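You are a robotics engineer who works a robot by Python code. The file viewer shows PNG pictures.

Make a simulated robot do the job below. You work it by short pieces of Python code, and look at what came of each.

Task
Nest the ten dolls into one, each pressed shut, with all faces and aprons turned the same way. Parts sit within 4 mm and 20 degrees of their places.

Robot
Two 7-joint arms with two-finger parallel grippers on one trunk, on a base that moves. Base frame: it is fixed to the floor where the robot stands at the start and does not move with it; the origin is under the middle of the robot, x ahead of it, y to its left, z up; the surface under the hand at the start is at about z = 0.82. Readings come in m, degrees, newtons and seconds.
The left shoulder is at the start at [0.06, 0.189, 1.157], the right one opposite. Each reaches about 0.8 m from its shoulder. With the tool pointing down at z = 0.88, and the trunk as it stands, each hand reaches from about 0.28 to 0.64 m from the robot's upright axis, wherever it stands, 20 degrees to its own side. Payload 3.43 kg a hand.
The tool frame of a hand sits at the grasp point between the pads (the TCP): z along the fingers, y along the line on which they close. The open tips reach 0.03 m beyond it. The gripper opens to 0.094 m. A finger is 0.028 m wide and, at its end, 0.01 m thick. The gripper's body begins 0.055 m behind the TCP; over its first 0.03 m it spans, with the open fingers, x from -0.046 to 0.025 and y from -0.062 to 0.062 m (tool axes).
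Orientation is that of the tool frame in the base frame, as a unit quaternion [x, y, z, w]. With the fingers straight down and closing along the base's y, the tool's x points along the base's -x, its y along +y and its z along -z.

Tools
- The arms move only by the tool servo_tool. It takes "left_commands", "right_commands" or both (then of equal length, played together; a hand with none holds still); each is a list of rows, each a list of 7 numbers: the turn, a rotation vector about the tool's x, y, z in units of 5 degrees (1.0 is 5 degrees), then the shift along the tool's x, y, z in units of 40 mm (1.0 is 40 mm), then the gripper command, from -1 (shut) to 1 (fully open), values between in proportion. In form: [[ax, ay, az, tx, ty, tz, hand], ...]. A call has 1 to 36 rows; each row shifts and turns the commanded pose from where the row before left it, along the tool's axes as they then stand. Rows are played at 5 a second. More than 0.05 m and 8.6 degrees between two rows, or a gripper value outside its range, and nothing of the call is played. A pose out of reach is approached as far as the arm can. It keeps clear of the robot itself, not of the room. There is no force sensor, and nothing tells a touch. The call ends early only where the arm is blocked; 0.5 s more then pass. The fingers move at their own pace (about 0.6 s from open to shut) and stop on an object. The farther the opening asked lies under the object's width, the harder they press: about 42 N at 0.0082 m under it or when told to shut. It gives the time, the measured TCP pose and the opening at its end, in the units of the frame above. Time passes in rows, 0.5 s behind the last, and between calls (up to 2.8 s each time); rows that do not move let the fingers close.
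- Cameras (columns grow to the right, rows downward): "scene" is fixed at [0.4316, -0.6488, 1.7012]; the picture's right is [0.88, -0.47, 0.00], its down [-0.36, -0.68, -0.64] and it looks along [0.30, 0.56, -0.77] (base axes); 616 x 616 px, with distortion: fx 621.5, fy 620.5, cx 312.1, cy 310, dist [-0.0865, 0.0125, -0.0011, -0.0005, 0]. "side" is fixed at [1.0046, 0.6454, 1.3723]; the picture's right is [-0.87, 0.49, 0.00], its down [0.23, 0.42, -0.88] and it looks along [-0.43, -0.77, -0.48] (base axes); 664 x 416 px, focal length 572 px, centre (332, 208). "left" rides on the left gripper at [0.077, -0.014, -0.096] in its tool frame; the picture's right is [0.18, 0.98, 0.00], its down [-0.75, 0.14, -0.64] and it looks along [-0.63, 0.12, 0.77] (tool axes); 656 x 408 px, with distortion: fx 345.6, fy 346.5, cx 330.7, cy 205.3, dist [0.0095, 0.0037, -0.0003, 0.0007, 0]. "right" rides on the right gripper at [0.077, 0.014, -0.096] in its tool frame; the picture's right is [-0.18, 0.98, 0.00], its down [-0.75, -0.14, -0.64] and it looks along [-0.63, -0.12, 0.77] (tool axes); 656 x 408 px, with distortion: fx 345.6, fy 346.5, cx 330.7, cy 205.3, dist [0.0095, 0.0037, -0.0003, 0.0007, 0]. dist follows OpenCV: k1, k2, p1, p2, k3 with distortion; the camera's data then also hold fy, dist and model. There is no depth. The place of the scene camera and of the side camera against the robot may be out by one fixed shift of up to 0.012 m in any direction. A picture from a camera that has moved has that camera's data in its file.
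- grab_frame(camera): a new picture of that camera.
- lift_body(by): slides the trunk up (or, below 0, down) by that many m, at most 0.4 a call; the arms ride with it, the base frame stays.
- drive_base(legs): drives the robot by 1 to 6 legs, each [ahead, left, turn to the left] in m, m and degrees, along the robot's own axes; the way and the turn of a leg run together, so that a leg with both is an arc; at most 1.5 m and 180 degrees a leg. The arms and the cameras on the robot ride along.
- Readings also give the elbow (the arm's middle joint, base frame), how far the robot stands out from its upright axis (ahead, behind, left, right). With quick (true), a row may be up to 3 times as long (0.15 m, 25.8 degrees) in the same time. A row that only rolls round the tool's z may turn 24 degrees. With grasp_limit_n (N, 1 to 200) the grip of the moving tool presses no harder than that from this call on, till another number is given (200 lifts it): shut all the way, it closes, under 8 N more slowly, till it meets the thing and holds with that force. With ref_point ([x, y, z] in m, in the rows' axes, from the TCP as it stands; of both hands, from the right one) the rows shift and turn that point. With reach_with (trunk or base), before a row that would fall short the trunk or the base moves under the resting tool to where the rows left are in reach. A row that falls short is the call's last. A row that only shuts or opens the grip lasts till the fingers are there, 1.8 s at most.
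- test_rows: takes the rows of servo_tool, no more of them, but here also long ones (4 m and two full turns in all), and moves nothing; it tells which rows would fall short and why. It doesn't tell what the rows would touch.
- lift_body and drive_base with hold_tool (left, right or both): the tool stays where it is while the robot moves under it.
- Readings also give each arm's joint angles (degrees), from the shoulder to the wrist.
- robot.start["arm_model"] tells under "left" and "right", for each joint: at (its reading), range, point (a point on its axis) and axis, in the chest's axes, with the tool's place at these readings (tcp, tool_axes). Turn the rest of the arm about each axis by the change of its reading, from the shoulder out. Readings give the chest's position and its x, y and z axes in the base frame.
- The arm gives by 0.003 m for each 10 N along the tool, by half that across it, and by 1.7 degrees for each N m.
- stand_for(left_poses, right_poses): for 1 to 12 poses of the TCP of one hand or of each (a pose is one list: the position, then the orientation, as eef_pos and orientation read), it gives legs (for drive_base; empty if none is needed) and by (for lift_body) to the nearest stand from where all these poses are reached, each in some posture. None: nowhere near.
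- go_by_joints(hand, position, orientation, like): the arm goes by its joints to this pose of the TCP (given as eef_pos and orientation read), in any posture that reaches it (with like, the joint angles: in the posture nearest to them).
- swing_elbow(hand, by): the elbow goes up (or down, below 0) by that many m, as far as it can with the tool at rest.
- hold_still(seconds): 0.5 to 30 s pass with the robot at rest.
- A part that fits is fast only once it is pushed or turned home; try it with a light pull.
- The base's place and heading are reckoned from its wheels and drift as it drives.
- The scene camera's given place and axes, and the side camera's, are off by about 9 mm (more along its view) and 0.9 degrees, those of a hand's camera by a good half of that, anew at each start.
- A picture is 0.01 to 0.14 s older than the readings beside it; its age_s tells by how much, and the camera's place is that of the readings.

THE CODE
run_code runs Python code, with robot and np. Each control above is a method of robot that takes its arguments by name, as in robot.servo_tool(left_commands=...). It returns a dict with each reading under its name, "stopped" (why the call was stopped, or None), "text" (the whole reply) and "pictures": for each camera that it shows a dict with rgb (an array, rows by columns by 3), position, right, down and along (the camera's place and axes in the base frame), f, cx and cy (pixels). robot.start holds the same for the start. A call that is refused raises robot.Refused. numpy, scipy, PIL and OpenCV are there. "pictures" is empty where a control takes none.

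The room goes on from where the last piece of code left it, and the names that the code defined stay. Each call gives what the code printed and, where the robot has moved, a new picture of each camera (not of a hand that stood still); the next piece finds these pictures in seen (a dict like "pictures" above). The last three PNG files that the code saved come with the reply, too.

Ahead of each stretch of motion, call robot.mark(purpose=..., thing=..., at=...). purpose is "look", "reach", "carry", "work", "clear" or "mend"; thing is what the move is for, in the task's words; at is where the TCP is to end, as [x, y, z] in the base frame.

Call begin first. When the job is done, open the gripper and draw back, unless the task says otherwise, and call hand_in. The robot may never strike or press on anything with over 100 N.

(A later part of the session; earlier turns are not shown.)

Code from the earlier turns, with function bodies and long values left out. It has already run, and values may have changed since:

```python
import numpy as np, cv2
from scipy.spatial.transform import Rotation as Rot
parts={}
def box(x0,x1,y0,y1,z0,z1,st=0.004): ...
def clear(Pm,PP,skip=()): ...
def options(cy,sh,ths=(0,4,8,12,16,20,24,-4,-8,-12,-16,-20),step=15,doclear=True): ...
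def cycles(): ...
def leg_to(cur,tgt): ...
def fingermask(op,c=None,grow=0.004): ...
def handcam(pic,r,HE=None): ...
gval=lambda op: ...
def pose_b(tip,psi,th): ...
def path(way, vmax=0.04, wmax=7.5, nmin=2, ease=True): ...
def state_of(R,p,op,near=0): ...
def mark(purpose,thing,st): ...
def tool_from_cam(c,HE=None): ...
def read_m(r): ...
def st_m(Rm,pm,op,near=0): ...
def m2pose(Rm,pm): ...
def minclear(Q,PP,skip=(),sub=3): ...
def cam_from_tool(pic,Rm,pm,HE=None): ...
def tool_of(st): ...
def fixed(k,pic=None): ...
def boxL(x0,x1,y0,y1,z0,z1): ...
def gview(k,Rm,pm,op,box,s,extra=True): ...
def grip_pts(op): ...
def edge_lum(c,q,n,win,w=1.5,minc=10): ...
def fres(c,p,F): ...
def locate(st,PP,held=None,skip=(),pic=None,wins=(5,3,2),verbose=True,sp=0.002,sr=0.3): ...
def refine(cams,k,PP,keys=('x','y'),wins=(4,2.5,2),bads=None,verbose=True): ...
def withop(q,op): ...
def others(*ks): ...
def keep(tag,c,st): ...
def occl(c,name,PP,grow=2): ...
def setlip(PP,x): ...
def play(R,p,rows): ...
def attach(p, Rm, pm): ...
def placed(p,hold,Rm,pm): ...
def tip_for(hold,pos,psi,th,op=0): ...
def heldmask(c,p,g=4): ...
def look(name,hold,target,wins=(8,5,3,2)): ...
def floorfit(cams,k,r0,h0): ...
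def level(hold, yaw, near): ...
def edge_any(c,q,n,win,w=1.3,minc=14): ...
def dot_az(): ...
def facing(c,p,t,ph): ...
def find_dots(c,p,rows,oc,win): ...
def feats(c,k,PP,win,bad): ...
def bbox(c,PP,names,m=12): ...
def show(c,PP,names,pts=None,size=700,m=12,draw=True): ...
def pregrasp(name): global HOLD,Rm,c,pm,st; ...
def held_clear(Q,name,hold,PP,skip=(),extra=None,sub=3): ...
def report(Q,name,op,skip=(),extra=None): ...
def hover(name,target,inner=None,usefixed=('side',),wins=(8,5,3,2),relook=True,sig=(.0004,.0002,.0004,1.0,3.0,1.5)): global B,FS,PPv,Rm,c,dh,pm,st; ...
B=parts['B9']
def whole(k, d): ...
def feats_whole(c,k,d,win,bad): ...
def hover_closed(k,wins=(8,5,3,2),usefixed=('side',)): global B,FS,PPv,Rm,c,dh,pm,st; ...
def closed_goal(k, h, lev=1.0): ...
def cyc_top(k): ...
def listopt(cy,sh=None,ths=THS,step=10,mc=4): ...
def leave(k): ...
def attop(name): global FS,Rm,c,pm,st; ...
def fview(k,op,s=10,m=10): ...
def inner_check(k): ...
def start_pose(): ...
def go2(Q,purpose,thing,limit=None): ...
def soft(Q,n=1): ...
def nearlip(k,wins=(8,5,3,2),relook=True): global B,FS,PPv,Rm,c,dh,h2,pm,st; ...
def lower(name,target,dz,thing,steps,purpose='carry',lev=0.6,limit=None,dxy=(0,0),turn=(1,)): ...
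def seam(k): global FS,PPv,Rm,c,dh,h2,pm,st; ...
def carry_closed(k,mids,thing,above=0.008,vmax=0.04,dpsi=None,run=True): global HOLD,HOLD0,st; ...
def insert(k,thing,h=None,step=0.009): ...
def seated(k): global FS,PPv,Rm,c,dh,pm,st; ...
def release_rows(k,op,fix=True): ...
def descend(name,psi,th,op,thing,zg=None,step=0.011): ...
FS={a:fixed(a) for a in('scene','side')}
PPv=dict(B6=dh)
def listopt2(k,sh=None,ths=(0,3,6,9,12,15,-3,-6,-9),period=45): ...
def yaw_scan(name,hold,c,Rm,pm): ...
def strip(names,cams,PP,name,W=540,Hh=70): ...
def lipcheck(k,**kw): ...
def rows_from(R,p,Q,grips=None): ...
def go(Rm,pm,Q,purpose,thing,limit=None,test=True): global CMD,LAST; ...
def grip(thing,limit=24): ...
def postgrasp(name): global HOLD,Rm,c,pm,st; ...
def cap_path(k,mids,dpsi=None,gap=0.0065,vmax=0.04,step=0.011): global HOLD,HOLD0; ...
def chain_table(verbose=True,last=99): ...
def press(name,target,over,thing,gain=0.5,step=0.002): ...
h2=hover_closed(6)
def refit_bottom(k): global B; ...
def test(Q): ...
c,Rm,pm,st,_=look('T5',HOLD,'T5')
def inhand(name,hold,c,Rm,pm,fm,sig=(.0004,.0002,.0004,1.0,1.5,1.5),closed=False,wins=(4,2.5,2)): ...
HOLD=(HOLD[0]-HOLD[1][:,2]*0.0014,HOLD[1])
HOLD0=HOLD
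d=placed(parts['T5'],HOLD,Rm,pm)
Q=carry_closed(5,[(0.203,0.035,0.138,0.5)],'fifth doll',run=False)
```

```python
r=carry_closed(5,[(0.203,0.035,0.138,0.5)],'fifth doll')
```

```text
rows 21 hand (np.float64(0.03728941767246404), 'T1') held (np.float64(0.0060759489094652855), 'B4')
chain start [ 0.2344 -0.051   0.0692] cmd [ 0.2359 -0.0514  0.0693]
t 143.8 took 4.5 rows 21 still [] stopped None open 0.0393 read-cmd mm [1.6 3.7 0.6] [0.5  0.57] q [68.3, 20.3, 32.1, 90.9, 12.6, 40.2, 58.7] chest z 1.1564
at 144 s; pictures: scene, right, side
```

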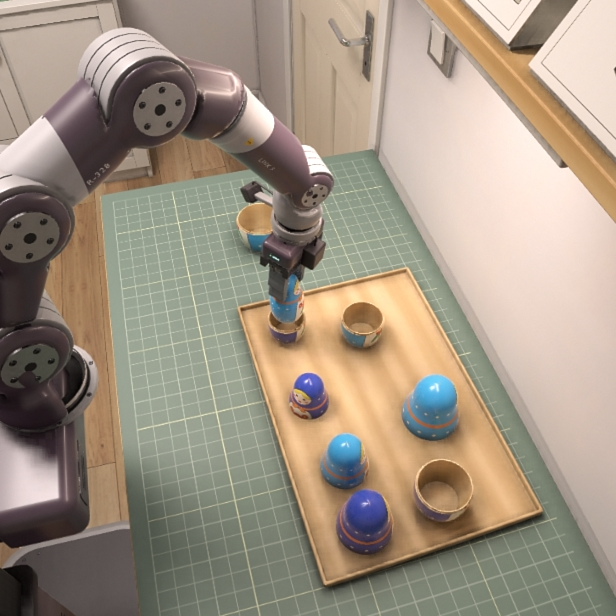

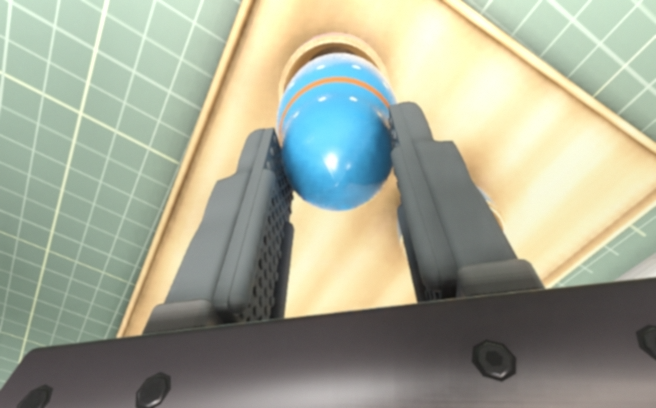

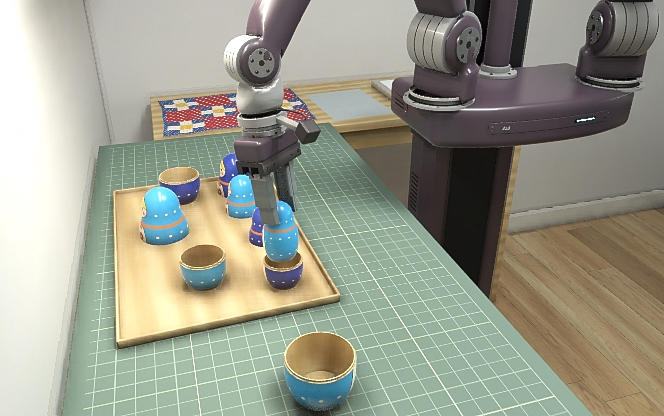

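```python
h2=hover_closed(5,usefixed=('side','scene'))
strip(['B5','B4'],[FS['scene'],FS['side']],{a:PPv[a] for a in ('B5','B4')},'b.png',720,110)
```

```text
grid 428 {} 
 tip [   0.1477    0.122     0.127  -226.8233   -8.6033    0.0393] off cmd mm [ 1.13  0.65 -0.4 ] roll 0.37
T5 in hand: n 330 res 0.06 shift mm [-0.54 -0.1  -0.13] turn deg [-1.03  1.83  0.13] inset px 0.23
B4 n 45 res 0.1 {'x': 0.52, 'y': -0.18}
 held - target mm 1.52 2.55 base above table 52.32 tilt [1.3 0.7] yaws -27.5 -27.5
at 144 s; pictures: a.png, b.png
```

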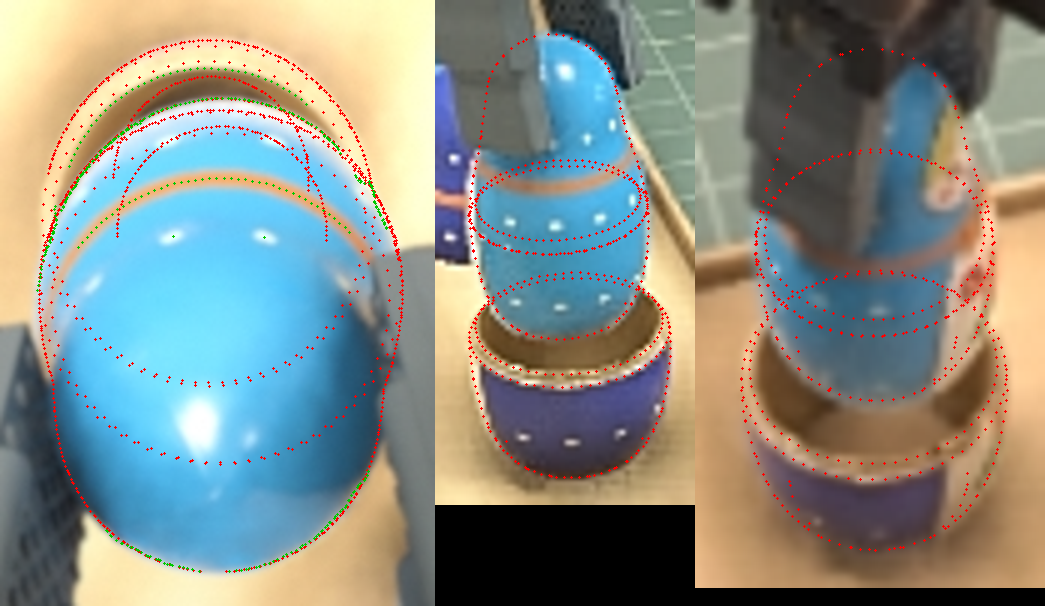

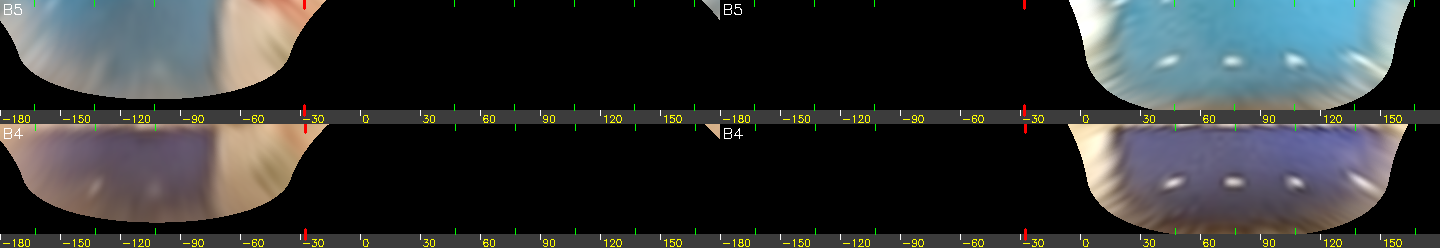

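```python
def mixhold(a,b,s=0.5):
    return ((1-s)*a[0]+s*b[0], Rot.from_rotvec(s*Rot.from_matrix(b[1]@a[1].T).as_rotvec()).as_matrix()@a[1])
HOLD=mixhold(HOLD0,h2,0.6); parts['B4'].update(x=B['x'],y=B['y'])
r=insert(5,'fifth doll',h=0.0040)
```

```text
goal [   0.1465    0.1207    0.0787 -226.911    -8.1669    0.    ] drop mm 48.3 xy mm [-1.16 -1.23]
hand (np.float64(0.025747364862225702), 'B4')
seen - chain mm [1.41 0.02 0.07]
t 145.7 took 1.9 rows 8 still [] stopped None open 0.0393 read-cmd mm [0.4 5.5 0.9] [-0.22 -0.2 ] q [67.9, 26.1, 34.7, 88.6, 13.7, 34.4, 57.8] chest z 1.1564
at 146 s; pictures: scene, right, side
```

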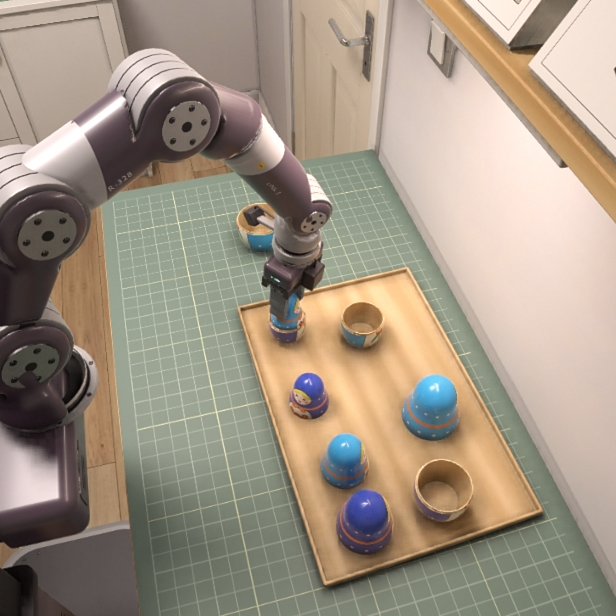

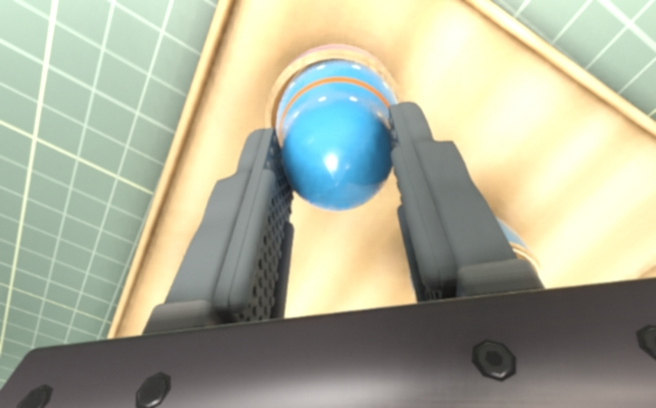

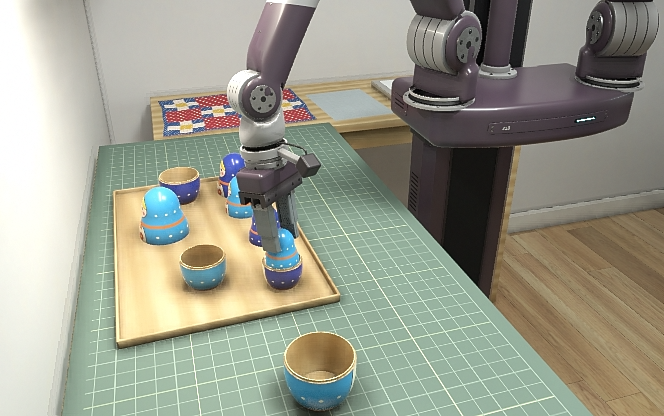

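```python
seated(5); refit_bottom(5); listopt2(4)
```

```text
grid 254 {} 
 tip [   0.1474    0.1229    0.0793 -227.3603   -8.2943    0.0393] off cmd mm [0.95 2.13 0.61] roll -0.06
 held - target mm 0.79 2.2 base above table 4.6 tilt [0.  0.6] yaws -27.9 -27.5
B4 seen off mm [0.37 1.27] [140] held - seen 0.42 0.93
T4 [0, 112, 85]
   -117.2 0 [57, 148, 131] 265/wal 221/wal 113/wal
   -72.2 0 [102, -166, 176] 266/wal 224/wal 95/wal
   -27.2 0 [147, -121, -138] 231/wal 269/wal 118/wal
   17.8 0 [-167, -76, -93] 216/wal 267/wal 145/wal
   62.8 0 [-122, -31, -48] 247/wal 273/wal 150/wal
   107.8 0 [-77, 13, -3] 266/wal 270/wal 150/wal
   152.8 0 [-32, 58, 41] 271/wal 269/wal 144/wal
   -162.2 0 [12, 103, 86] 271/wal 254/wal 145/wal
at 146 s; pictures: a.png
```

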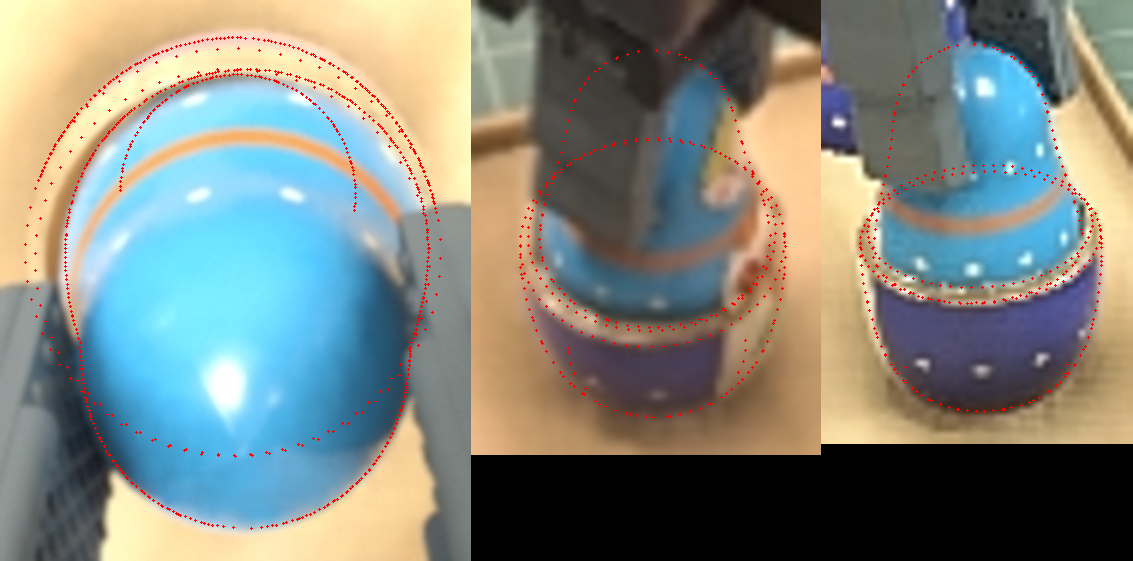

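```python
parts['B4'].update(x=B['x'],y=B['y'])
rows,a=release_rows(5,0.052,fix=False)
leave(5)
p=parts['T4']; psi,th=-207.2,3; op=1.5*p['R']+0.012
h=np.array([p['x'],p['y'],p['z']+p['H']+0.014,psi,th,op])
way=[a,a+[0,0,.034,0,0,0],[0.147,0.06,0.121,-218,-3,op],[0.1464,-0.008,0.104,-209,2,op],h]
Q=np.vstack([rows,soft(path(way))]); print(len(Q),Q.round(3)); print(minclear(Q,parts,('T5',)), minclear(Q[3:],parts,('B4',)))
assert minclear(Q[3:],parts,('B4',))[0]>0.008
r=go(Rm,pm,Q,'reach','fourth doll top half')
```

```text
9 [[   0.147    0.123    0.079 -227.36    -8.294    0.052]
 [   0.147    0.123    0.092 -227.36    -8.294    0.052]
 [   0.147    0.119    0.116 -226.692   -7.915    0.053]
 [   0.147    0.081    0.12  -220.998   -4.689    0.059]
 [   0.147    0.043    0.12  -215.6     -1.661    0.06 ]
 [   0.146    0.006    0.11  -210.711    1.052    0.06 ]
 [   0.146   -0.017    0.096 -207.94     2.589    0.06 ]
 [   0.146   -0.022    0.089 -207.422    2.877    0.06 ]
 [   0.146   -0.024    0.086 -207.2      3.       0.06 ]]
(np.float64(0.025192144485195214), 'T4') (np.float64(0.020976486742795467), 'T5')
t 148.2 took 2.5 rows 9 still [0] stopped None open 0.0601 read-cmd mm [2.  1.2 0.2] [0.28 0.12] q [84.8, 14.5, 40.5, 101.3, -4.4, 21.0, 36.4] chest z 1.1564
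at 148 s; pictures: scene, right, side
```

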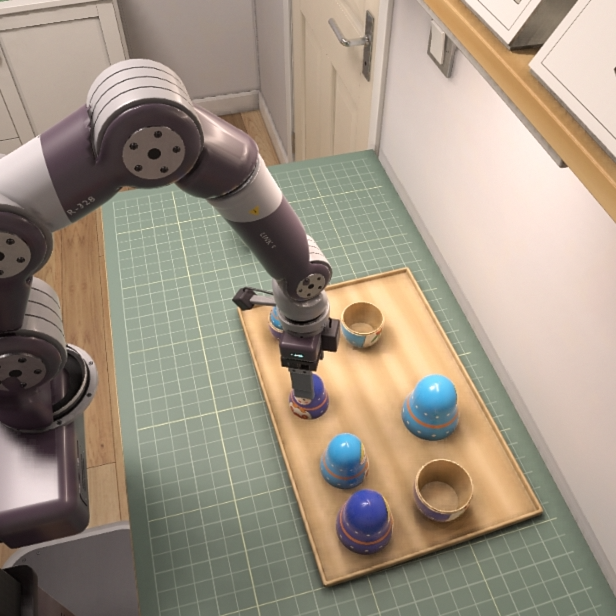

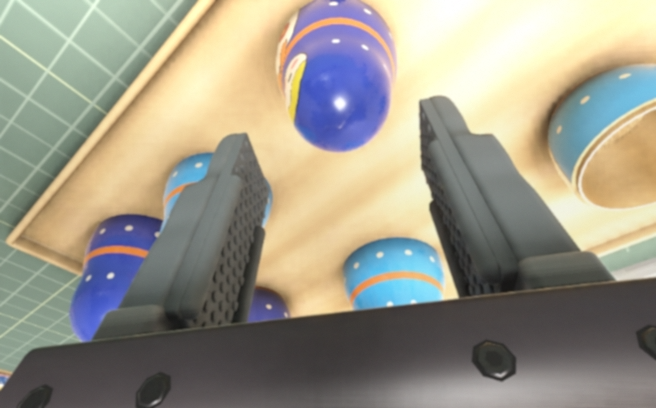

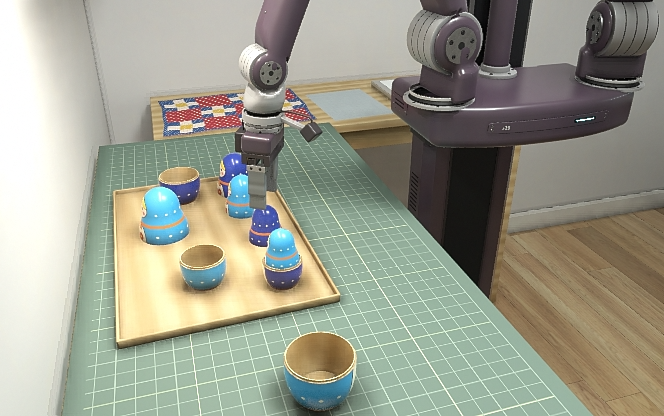

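```python
attop('T4'); _=inner_check(5)
```

```text
grid 149 {'T1': (194, 0.11), 'T2': (123, 0.12), 'B3': (103, 0.29)} 
 tip [   0.1464   -0.0258    0.0849 -207.0998    3.1393    0.0601] off cmd mm [-0.02 -2.22 -0.96] roll 0.17
T4 n 292 res 0.17 {'x': -0.41, 'y': 0.26}
yaw -140.85183102989942 dots 2 [-0.04 -0.03 -1.11]
T5 n 108 res 0.1 {'x': 0.35, 'y': -2.43, 'z': -1.32}
at 148 s; pictures: a.png, b.png
```

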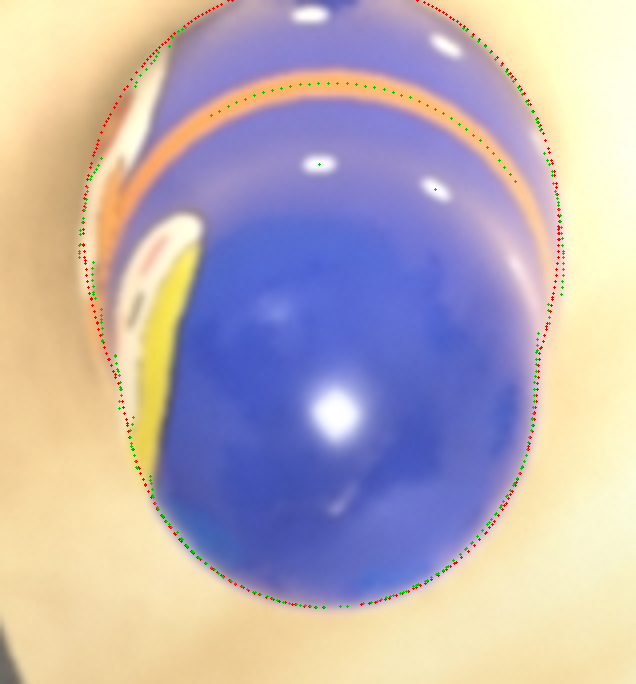

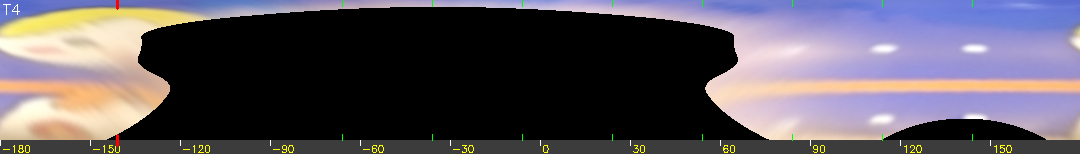

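```python
r=descend('T4',-208.3,3,op,'fourth doll top half')
```

```text
clear (np.float64(0.2760594333385349), 'wall')
seen - chain mm [ 1.59 -0.18 -0.15]
t 150.1 took 1.9 rows 7 still [] stopped None open 0.0601 read-cmd mm [-0.7  3.9  0.8] [ 0.45 -0.03] q [84.2, 20.8, 43.7, 97.7, -6.5, 15.4, 40.1] chest z 1.1564
at 150 s; pictures: scene, right, side
```

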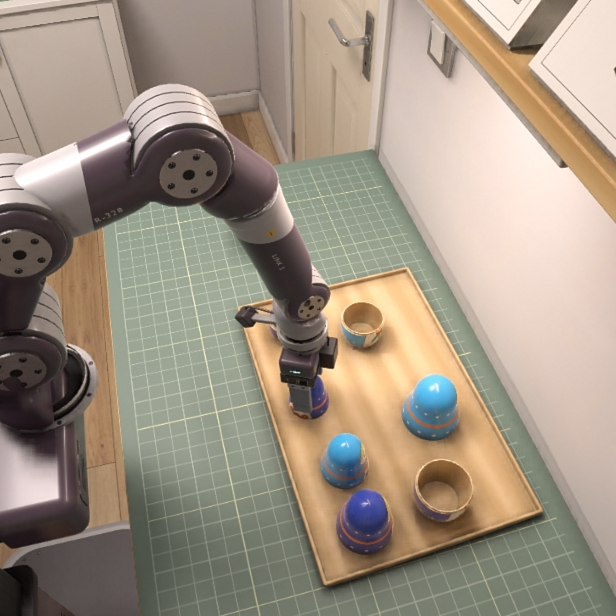

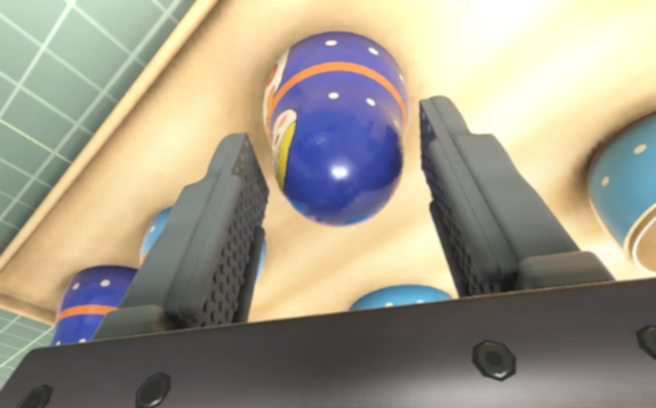

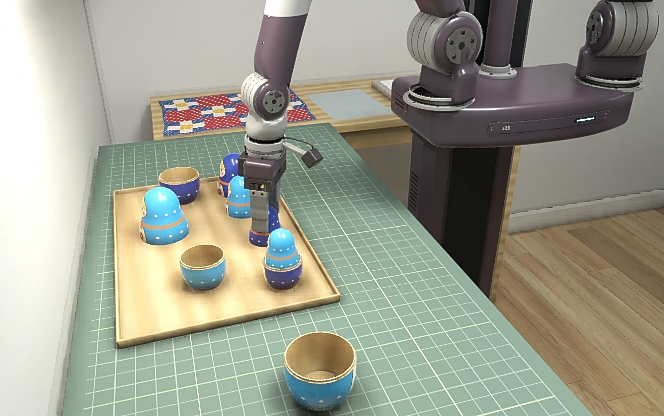

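```python
pregrasp('T4')
```

```text
grid 58 {'T1': (81, 0.03), 'T2': (91, 0.13), 'B3': (26, 0.13)} 
 tip [   0.1452   -0.023     0.0408 -208.1012    2.9679    0.0601] off cmd mm [-0.75  0.28 -0.81] roll -0.05
T4 n 436 res 0.2 {'x': 0.16, 'y': -0.05}
axis in tool mm [-0.96  0.14 30.05] tips at t 0.538
at 150 s; pictures: a.png
```

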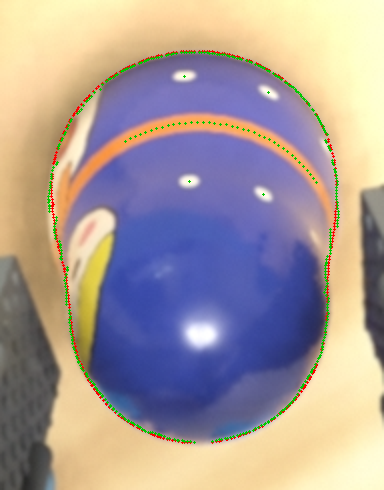

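```python
r=grip('fourth doll top half',26)
```

```text
t 151.2 took 1.1 rows 1 still [0] stopped None open 0.047 read-cmd mm [-0.4  3.5  1.2] [ 0.56 -0.09] q [84.2, 20.8, 43.6, 97.7, -6.5, 15.6, 40.0] chest z 1.1564
at 151 s; pictures: scene, right, side
```

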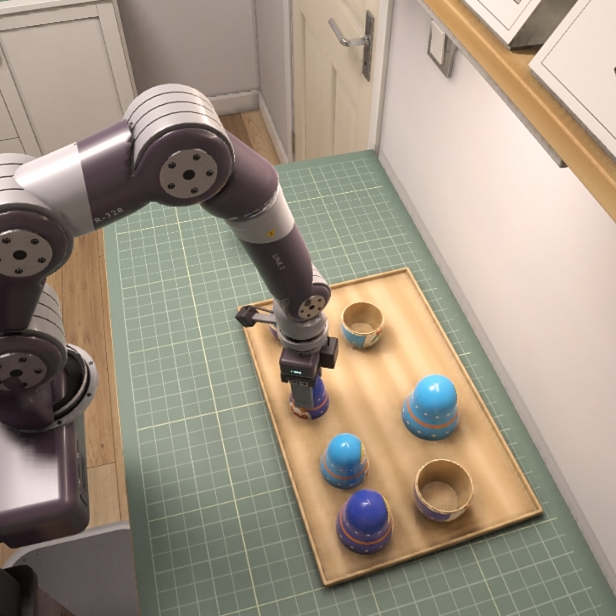

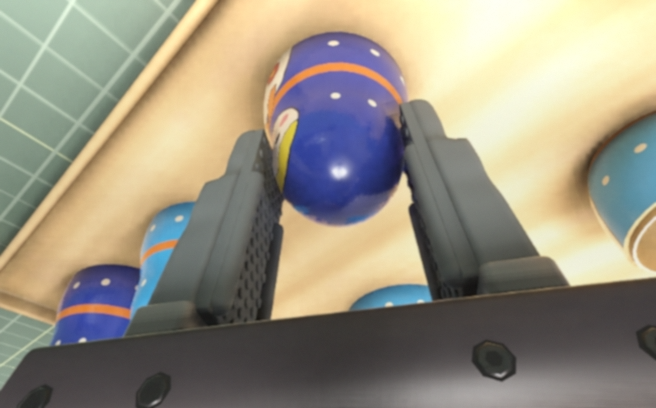

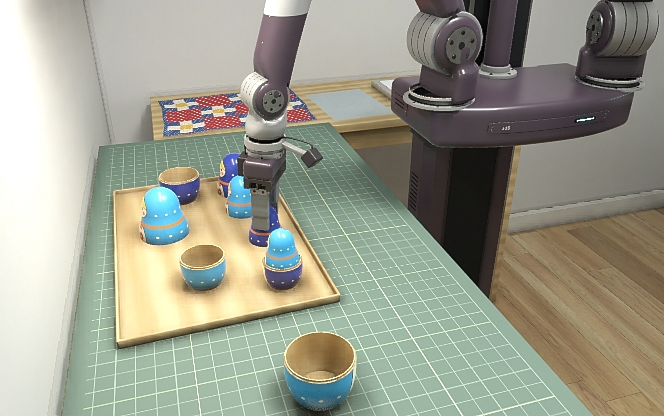

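```python
postgrasp('T4')
Q=cap_path(4,[(0.147,0.008,0.118,0.3),(0.147,0.075,0.152,0.75)]); print(Q.round(3)); test(Q)
```

```text
grid 59 {'T1': (59, 0.03), 'T2': (127, 0.14), 'T3': (17, 0.1), 'B3': (41, 0.12)} 
 tip [   0.1454   -0.0232    0.0413 -208.0915    2.8581    0.047 ] off cmd mm [-0.56  0.09 -0.38] roll -0.15
turn-in-grip candidates [(-2, 133), (-18, -2), (13, -5)]
T4 in hand: n 304 res 0.04 shift mm [-0.1   0.19  0.06] turn deg [ 0.07 -0.08  1.61] inset px 0.63
base over table mm 0.37 tilt [-0.1  0.1] yaw -142.5
rows 25 hand (np.float64(0.26686925940414197), 'wall') held (np.float64(0.2879118091103784), 'wall')
base over inner top, offset, psi left [(12, 36, 22), (11, 24, 15), (9, 12, 7), (6, 4, 2), (5, 0, 0), (-4, 0, 0), (-14, 0, 0), (-24, 0, 0), (-34, 0, 0), (-44, 0, 0), (-48, 0, 0), (-50, 0, 0)]
[[   0.145   -0.023    0.054 -208.092    2.858    0.   ]
 [   0.146   -0.021    0.079 -205.265    2.86     0.   ]
 [   0.146   -0.014    0.092 -197.805    2.865    0.   ]
 [   0.146   -0.008    0.102 -190.345    2.869    0.   ]
 [   0.147   -0.001    0.109 -182.885    2.873    0.   ]
 [   0.147    0.006    0.116 -175.425    2.875    0.   ]
 [   0.147    0.014    0.123 -167.965    2.875    0.   ]
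 [   0.147    0.023    0.13  -160.505    2.875    0.   ]
 [   0.147    0.032    0.137 -153.045    2.875    0.   ]
 [   0.147    0.042    0.143 -145.585    2.875    0.   ]
 [   0.147    0.052    0.147 -138.125    2.875    0.   ]
 [   0.147    0.062    0.15  -130.665    2.875    0.   ]
 [   0.147    0.073    0.152 -123.205    2.875    0.   ]
 [   0.147    0.084    0.152 -115.745    2.875    0.   ]
 [   0.147    0.096    0.151 -108.285    2.875    0.   ]
 [   0.147    0.107    0.148 -100.826    2.875    0.   ]
 [   0.147    0.116    0.146  -95.604    2.875    0.   ]
 [   0.147    0.12     0.144  -93.142    2.875    0.   ]
 [   0.147    0.12     0.134  -93.142    2.875    0.   ]
 [   0.147    0.12     0.124  -93.142    2.875    0.   ]
 [   0.147    0.12     0.114  -93.142    2.875    0.   ]
 [   0.147    0.12     0.104  -93.142    2.875    0.   ]
 [   0.147    0.12     0.094  -93.142    2.875    0.   ]
 [   0.147    0.12     0.09   -93.142    2.875    0.   ]
 [   0.147    0.12     0.089  -93.142    2.875    0.   ]]
every row is in reach
at 151 s; pictures: scene, side, a.png
```

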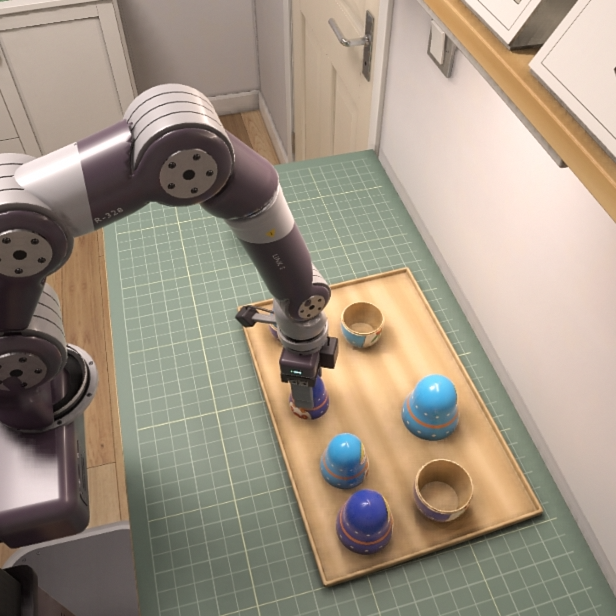

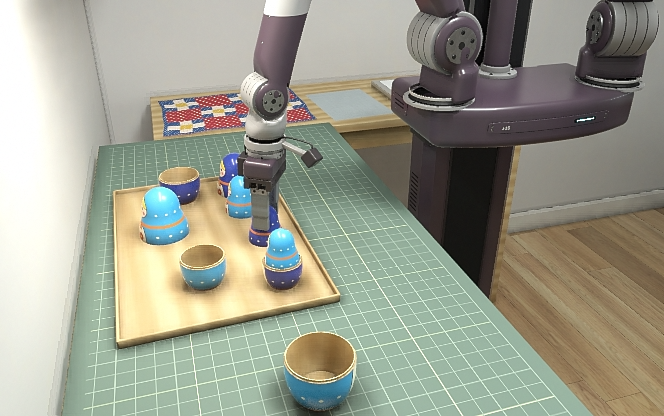

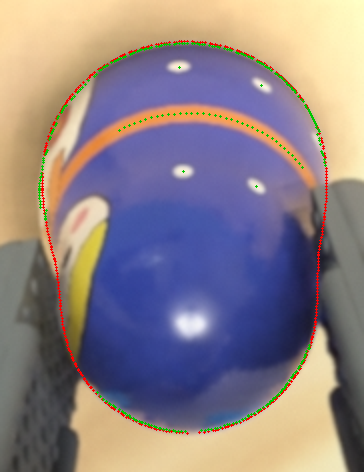

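```python
r=go2(Q,'carry','fourth doll top half')
```

```text
seen - chain mm [ 0.27  0.14 -0.32]
t 156.7 took 5.5 rows 25 still [] stopped None open 0.047 read-cmd mm [0.8 3.5 2. ] [-0.1   0.06] q [65.1, 21.8, 35.6, 92.7, 5.5, 28.5, -66.4] chest z 1.1564
at 157 s; pictures: scene, right, side
```

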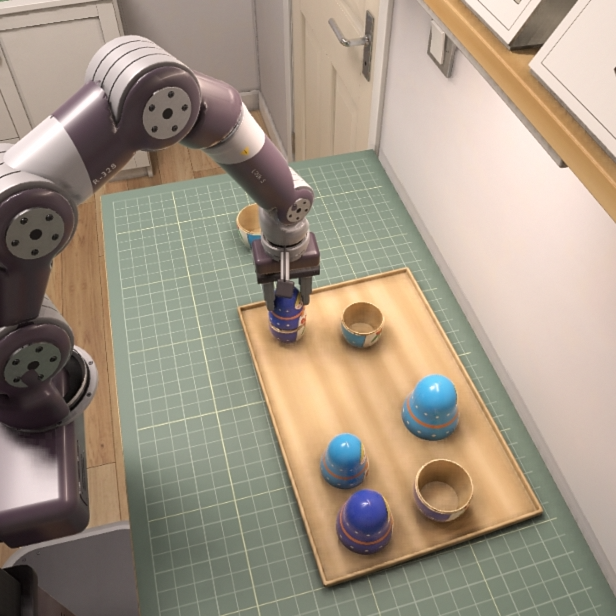

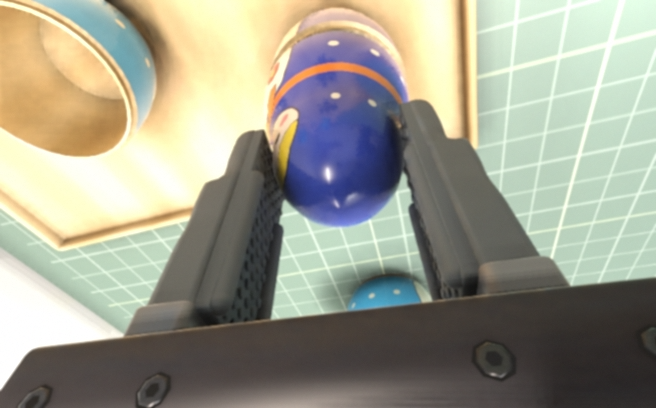

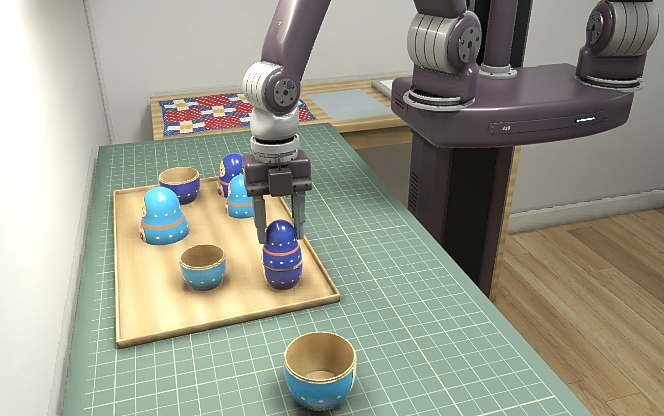

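```python
lipcheck(4)
```

```text
grid 297 {'B3': (135, 0.24)} 
 tip [  0.1484   0.1213   0.0887 -93.553    3.0227   0.047 ] off cmd mm [1.22 0.97 0.05] roll 0.05
T4 in hand: n 284 res 0.06 shift mm [ 0.04  0.01 -0.15] turn deg [0.49 0.21 0.09] inset px 0.43
B4 seen off mm [-0.45 -1.03] [128]
 held - target mm 1.49 0.86 base above shoulder 6.71 tilt [-0.1 -0.4] yaws -28.0 -27.5
turn-in-grip candidates [(0, 124), (-16, -1), (14, -2)]
at 157 s; pictures: a.png, b.png
```

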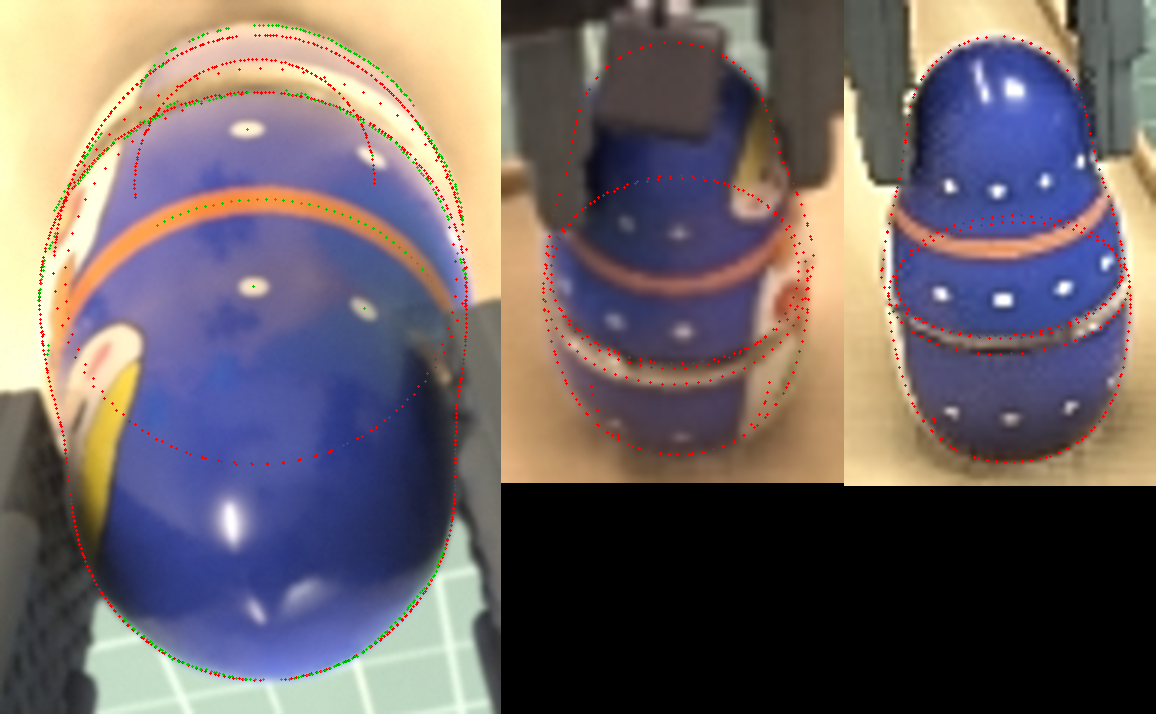

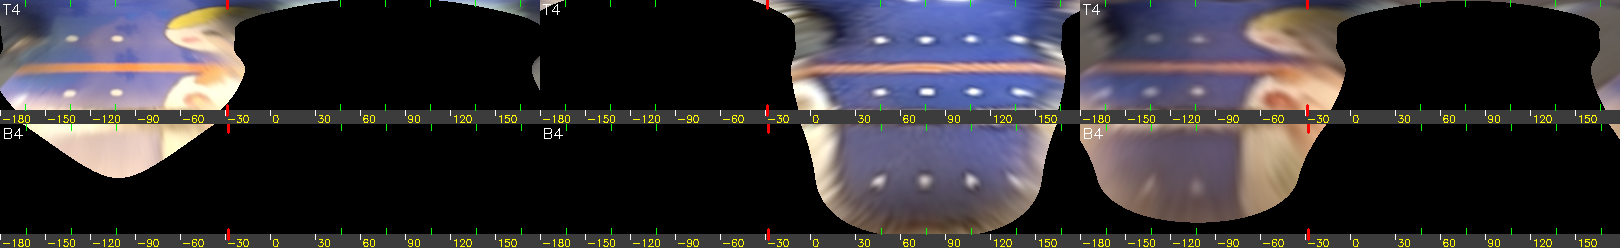

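```python
HOLD=h2; parts['B4'].update(x=B['x'],y=B['y']+0.0001)
r=lower('T4','B4',0.0047,'fourth doll top half',(.5,0))
```

```text
goal [  0.1464   0.1194   0.0867 -93.055    3.0697   0.    ] move mm [-1.96 -1.82 -2.01]
seen - chain mm [ 0.46  1.05 -0.36]
t 157.4 took 0.7 rows 2 still [] stopped None open 0.047 read-cmd mm [0.4 2.6 1.7] [ 0.3  -0.13] q [65.2, 21.6, 35.9, 93.0, 5.5, 28.2, -67.1] chest z 1.1564
at 157 s; pictures: scene, side
```

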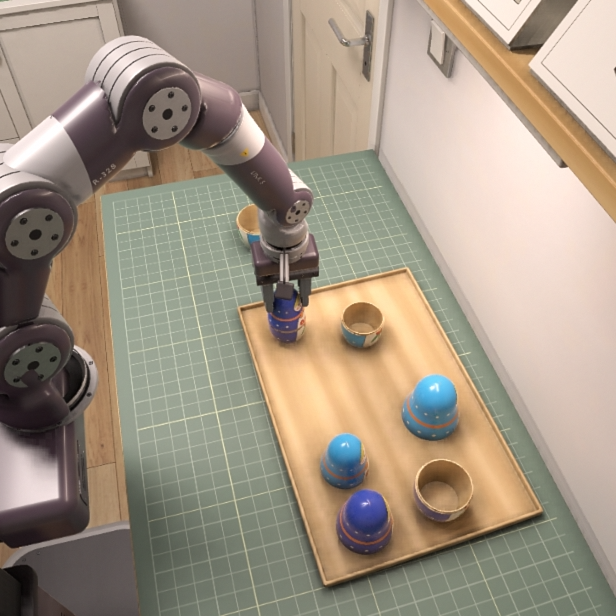

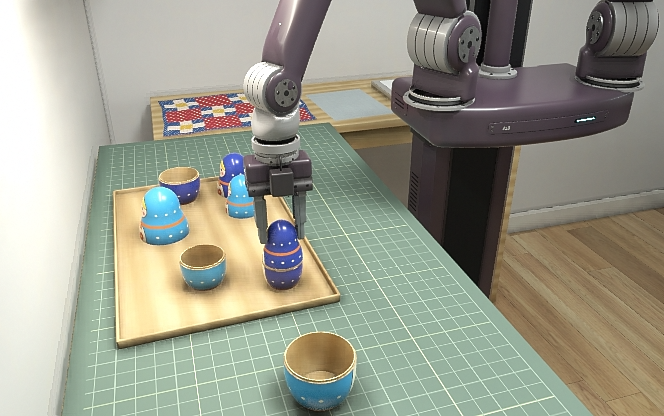

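```python
nearlip(4)
```

```text
grid 299 {'B3': (136, 0.25)} 
 tip [  0.1464   0.1195   0.0872 -93.0529   2.9765   0.047 ] off cmd mm [0.01 0.04 0.54] roll 0.13
T4 in hand: n 293 res 0.07 shift mm [-0.02 -0.03  0.19] turn deg [0.15 2.33 0.15] inset px 0.27
B4 seen off mm [ 0.18 -0.66] [116]
 held - target mm -0.32 -1.26 base above shoulder 4.93 tilt [-2.2  0.2] yaws -27.6 -27.5
at 157 s; pictures: a.png, b.png
```

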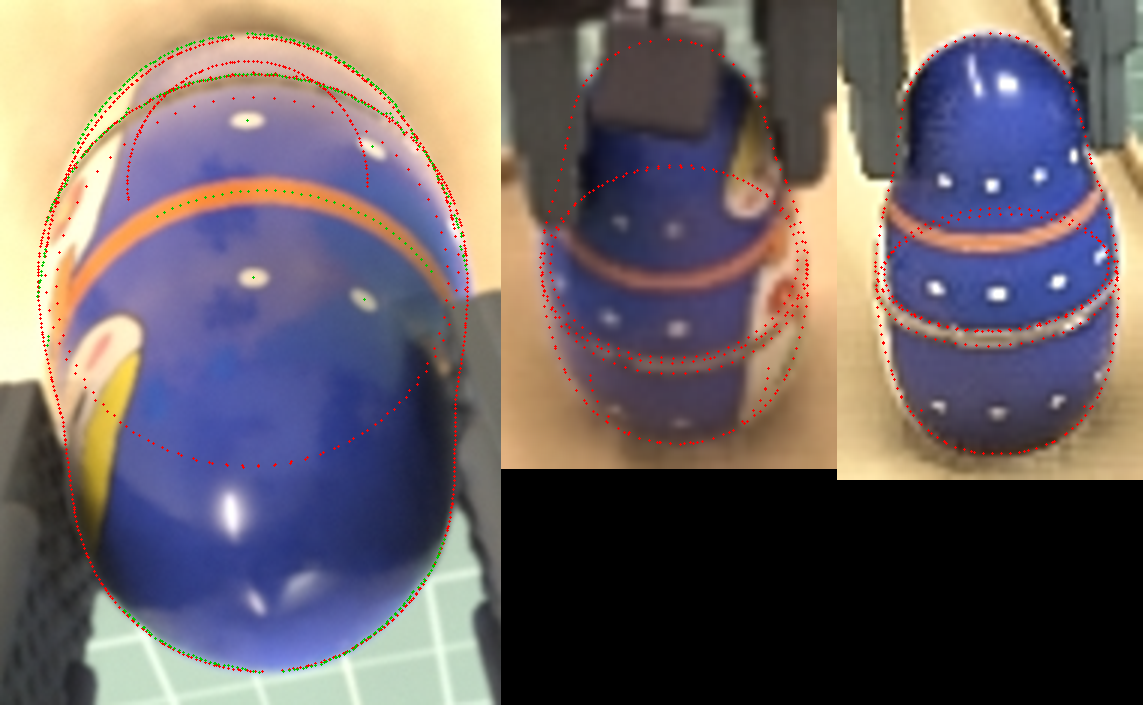

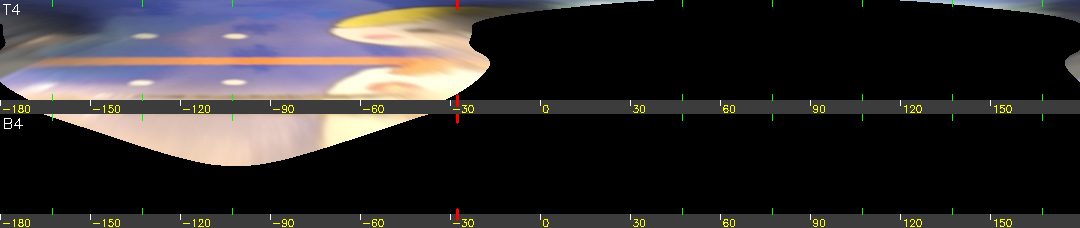

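```python
r=press('T4','B4',0.0042,'fourth doll',gain=0.3)
```

```text
goal [  0.1464   0.1195   0.0778 -93.0529   2.9765   0.    ] drop mm 9.4 xy mm [-0.    0.01]
t 158.8 took 1.4 rows 6 still [] stopped None open 0.047 read-cmd mm [-0.7  2.7  5.2] [ 0.31 -0.12] q [65.0, 22.1, 36.4, 92.9, 5.1, 26.9, -66.5] chest z 1.157
at 159 s; pictures: scene, right, side
```

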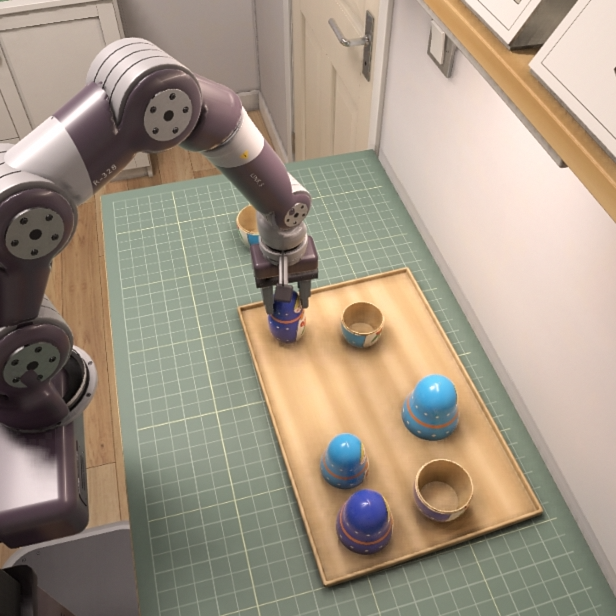

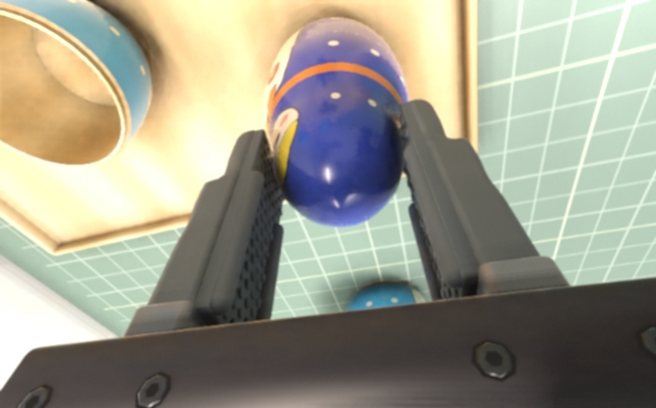

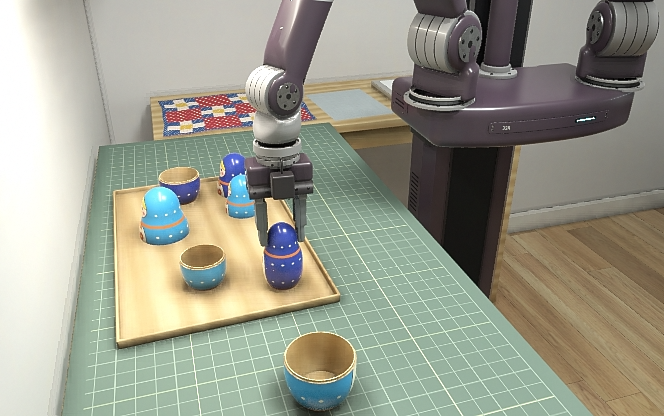

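```python
seam(4); HOLD0=HOLD
Q=carry_closed(4,[(0.19,0.107,0.152,0.4),(0.245,0.089,0.152,0.85)],'fourth doll',run=False); print(Q.round(3)); test(Q)
```

```text
grid 286 {'B3': (136, 0.25)} 
 tip [  0.1464   0.1193   0.0826 -93.0307   2.928    0.047 ] off cmd mm [-0.04 -0.16  1.78] roll -0.44
T4 in hand: n 377 res 0.04 shift mm [0.03 0.02 0.1 ] turn deg [-0.53  0.72 -0.09] inset px 0.29
 arm gave mm 4.8 held - target mm -0.13 -0.68 base above shoulder 0.48 tilt [-0.9 -0.3] yaws -27.4 -27.5
rows 10 hand (np.float64(0.14683185393227227), 'wall') held (np.float64(0.006224969968538538), 'B3')
[[   0.146    0.119    0.086  -93.031    2.928    0.   ]
 [   0.146    0.119    0.094  -93.031    2.928    0.   ]
 [   0.146    0.119    0.119  -93.031    2.928    0.   ]
 [   0.154    0.117    0.148  -94.95     2.928    0.   ]
 [   0.18     0.11     0.152 -101.554    2.928    0.   ]
 [   0.207    0.101    0.152 -108.158    2.928    0.   ]
 [   0.237    0.092    0.152 -114.762    2.928    0.   ]
 [   0.259    0.085    0.147 -119.066    2.928    0.   ]
 [   0.265    0.083    0.142 -120.108    2.928    0.   ]
 [   0.268    0.082    0.14  -120.555    2.928    0.   ]]
every row is in reach
at 159 s; pictures: scene, side, a.png
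```

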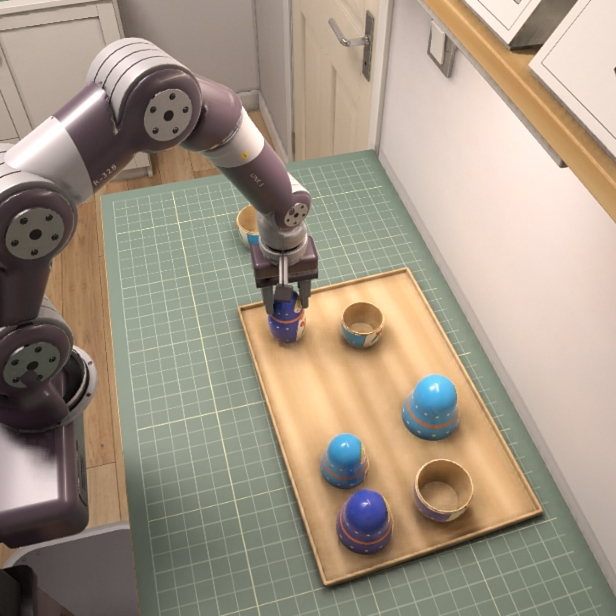

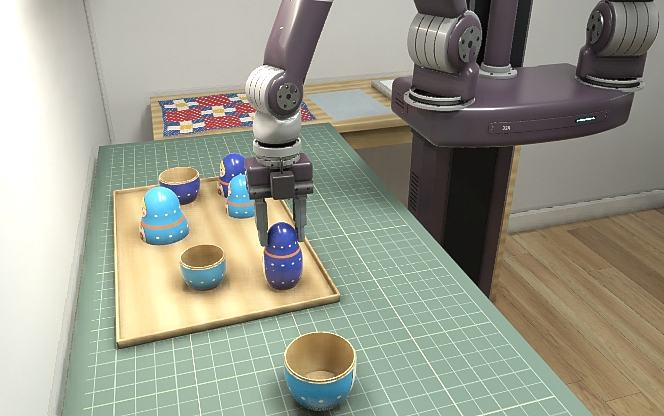

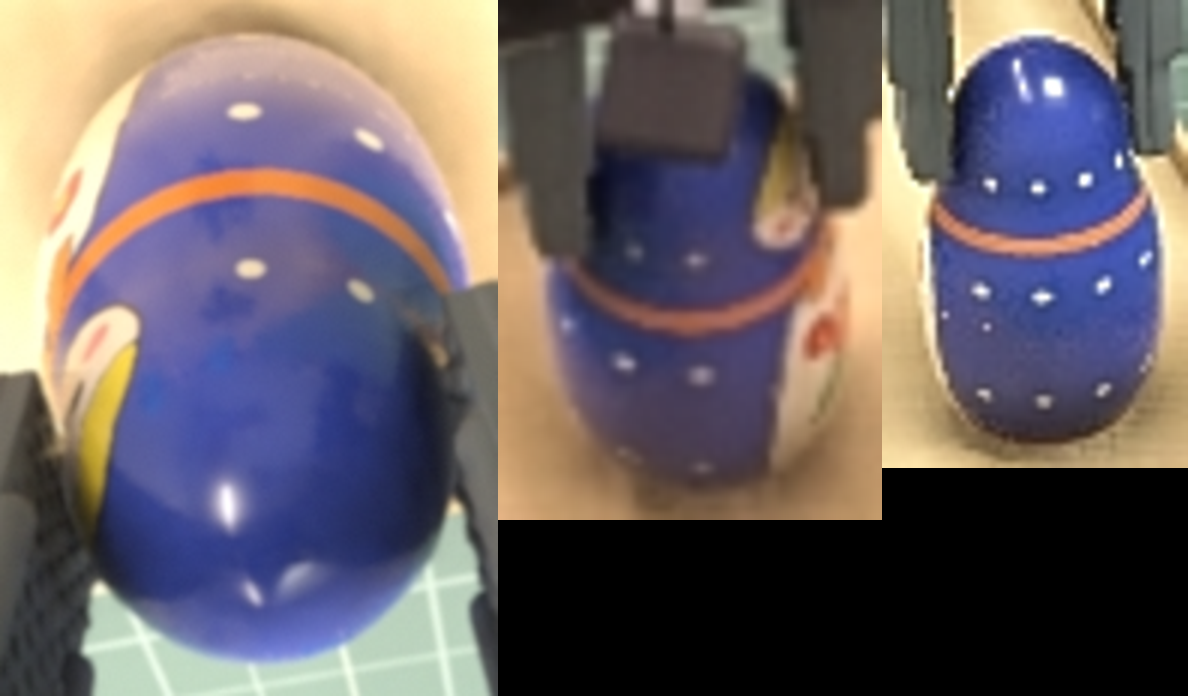

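```python
r=carry_closed(4,[(0.19,0.107,0.152,0.4),(0.245,0.089,0.152,0.85)],'fourth doll',vmax=0.034)
```

```text
rows 10 hand (np.float64(0.14683185393227227), 'wall') held (np.float64(0.006224969968538538), 'B3')
chain start [0.1463 0.1186 0.0778] cmd [0.1464 0.1195 0.0778]
t 161.3 took 2.5 rows 10 still [] stopped None open 0.047 read-cmd mm [-0.6  4.5  1. ] [ 0.48 -0.22] q [75.0, 34.8, 22.9, 72.8, 2.9, 47.6, -46.6] chest z 1.1579
at 161 s; pictures: scene, right, side
```

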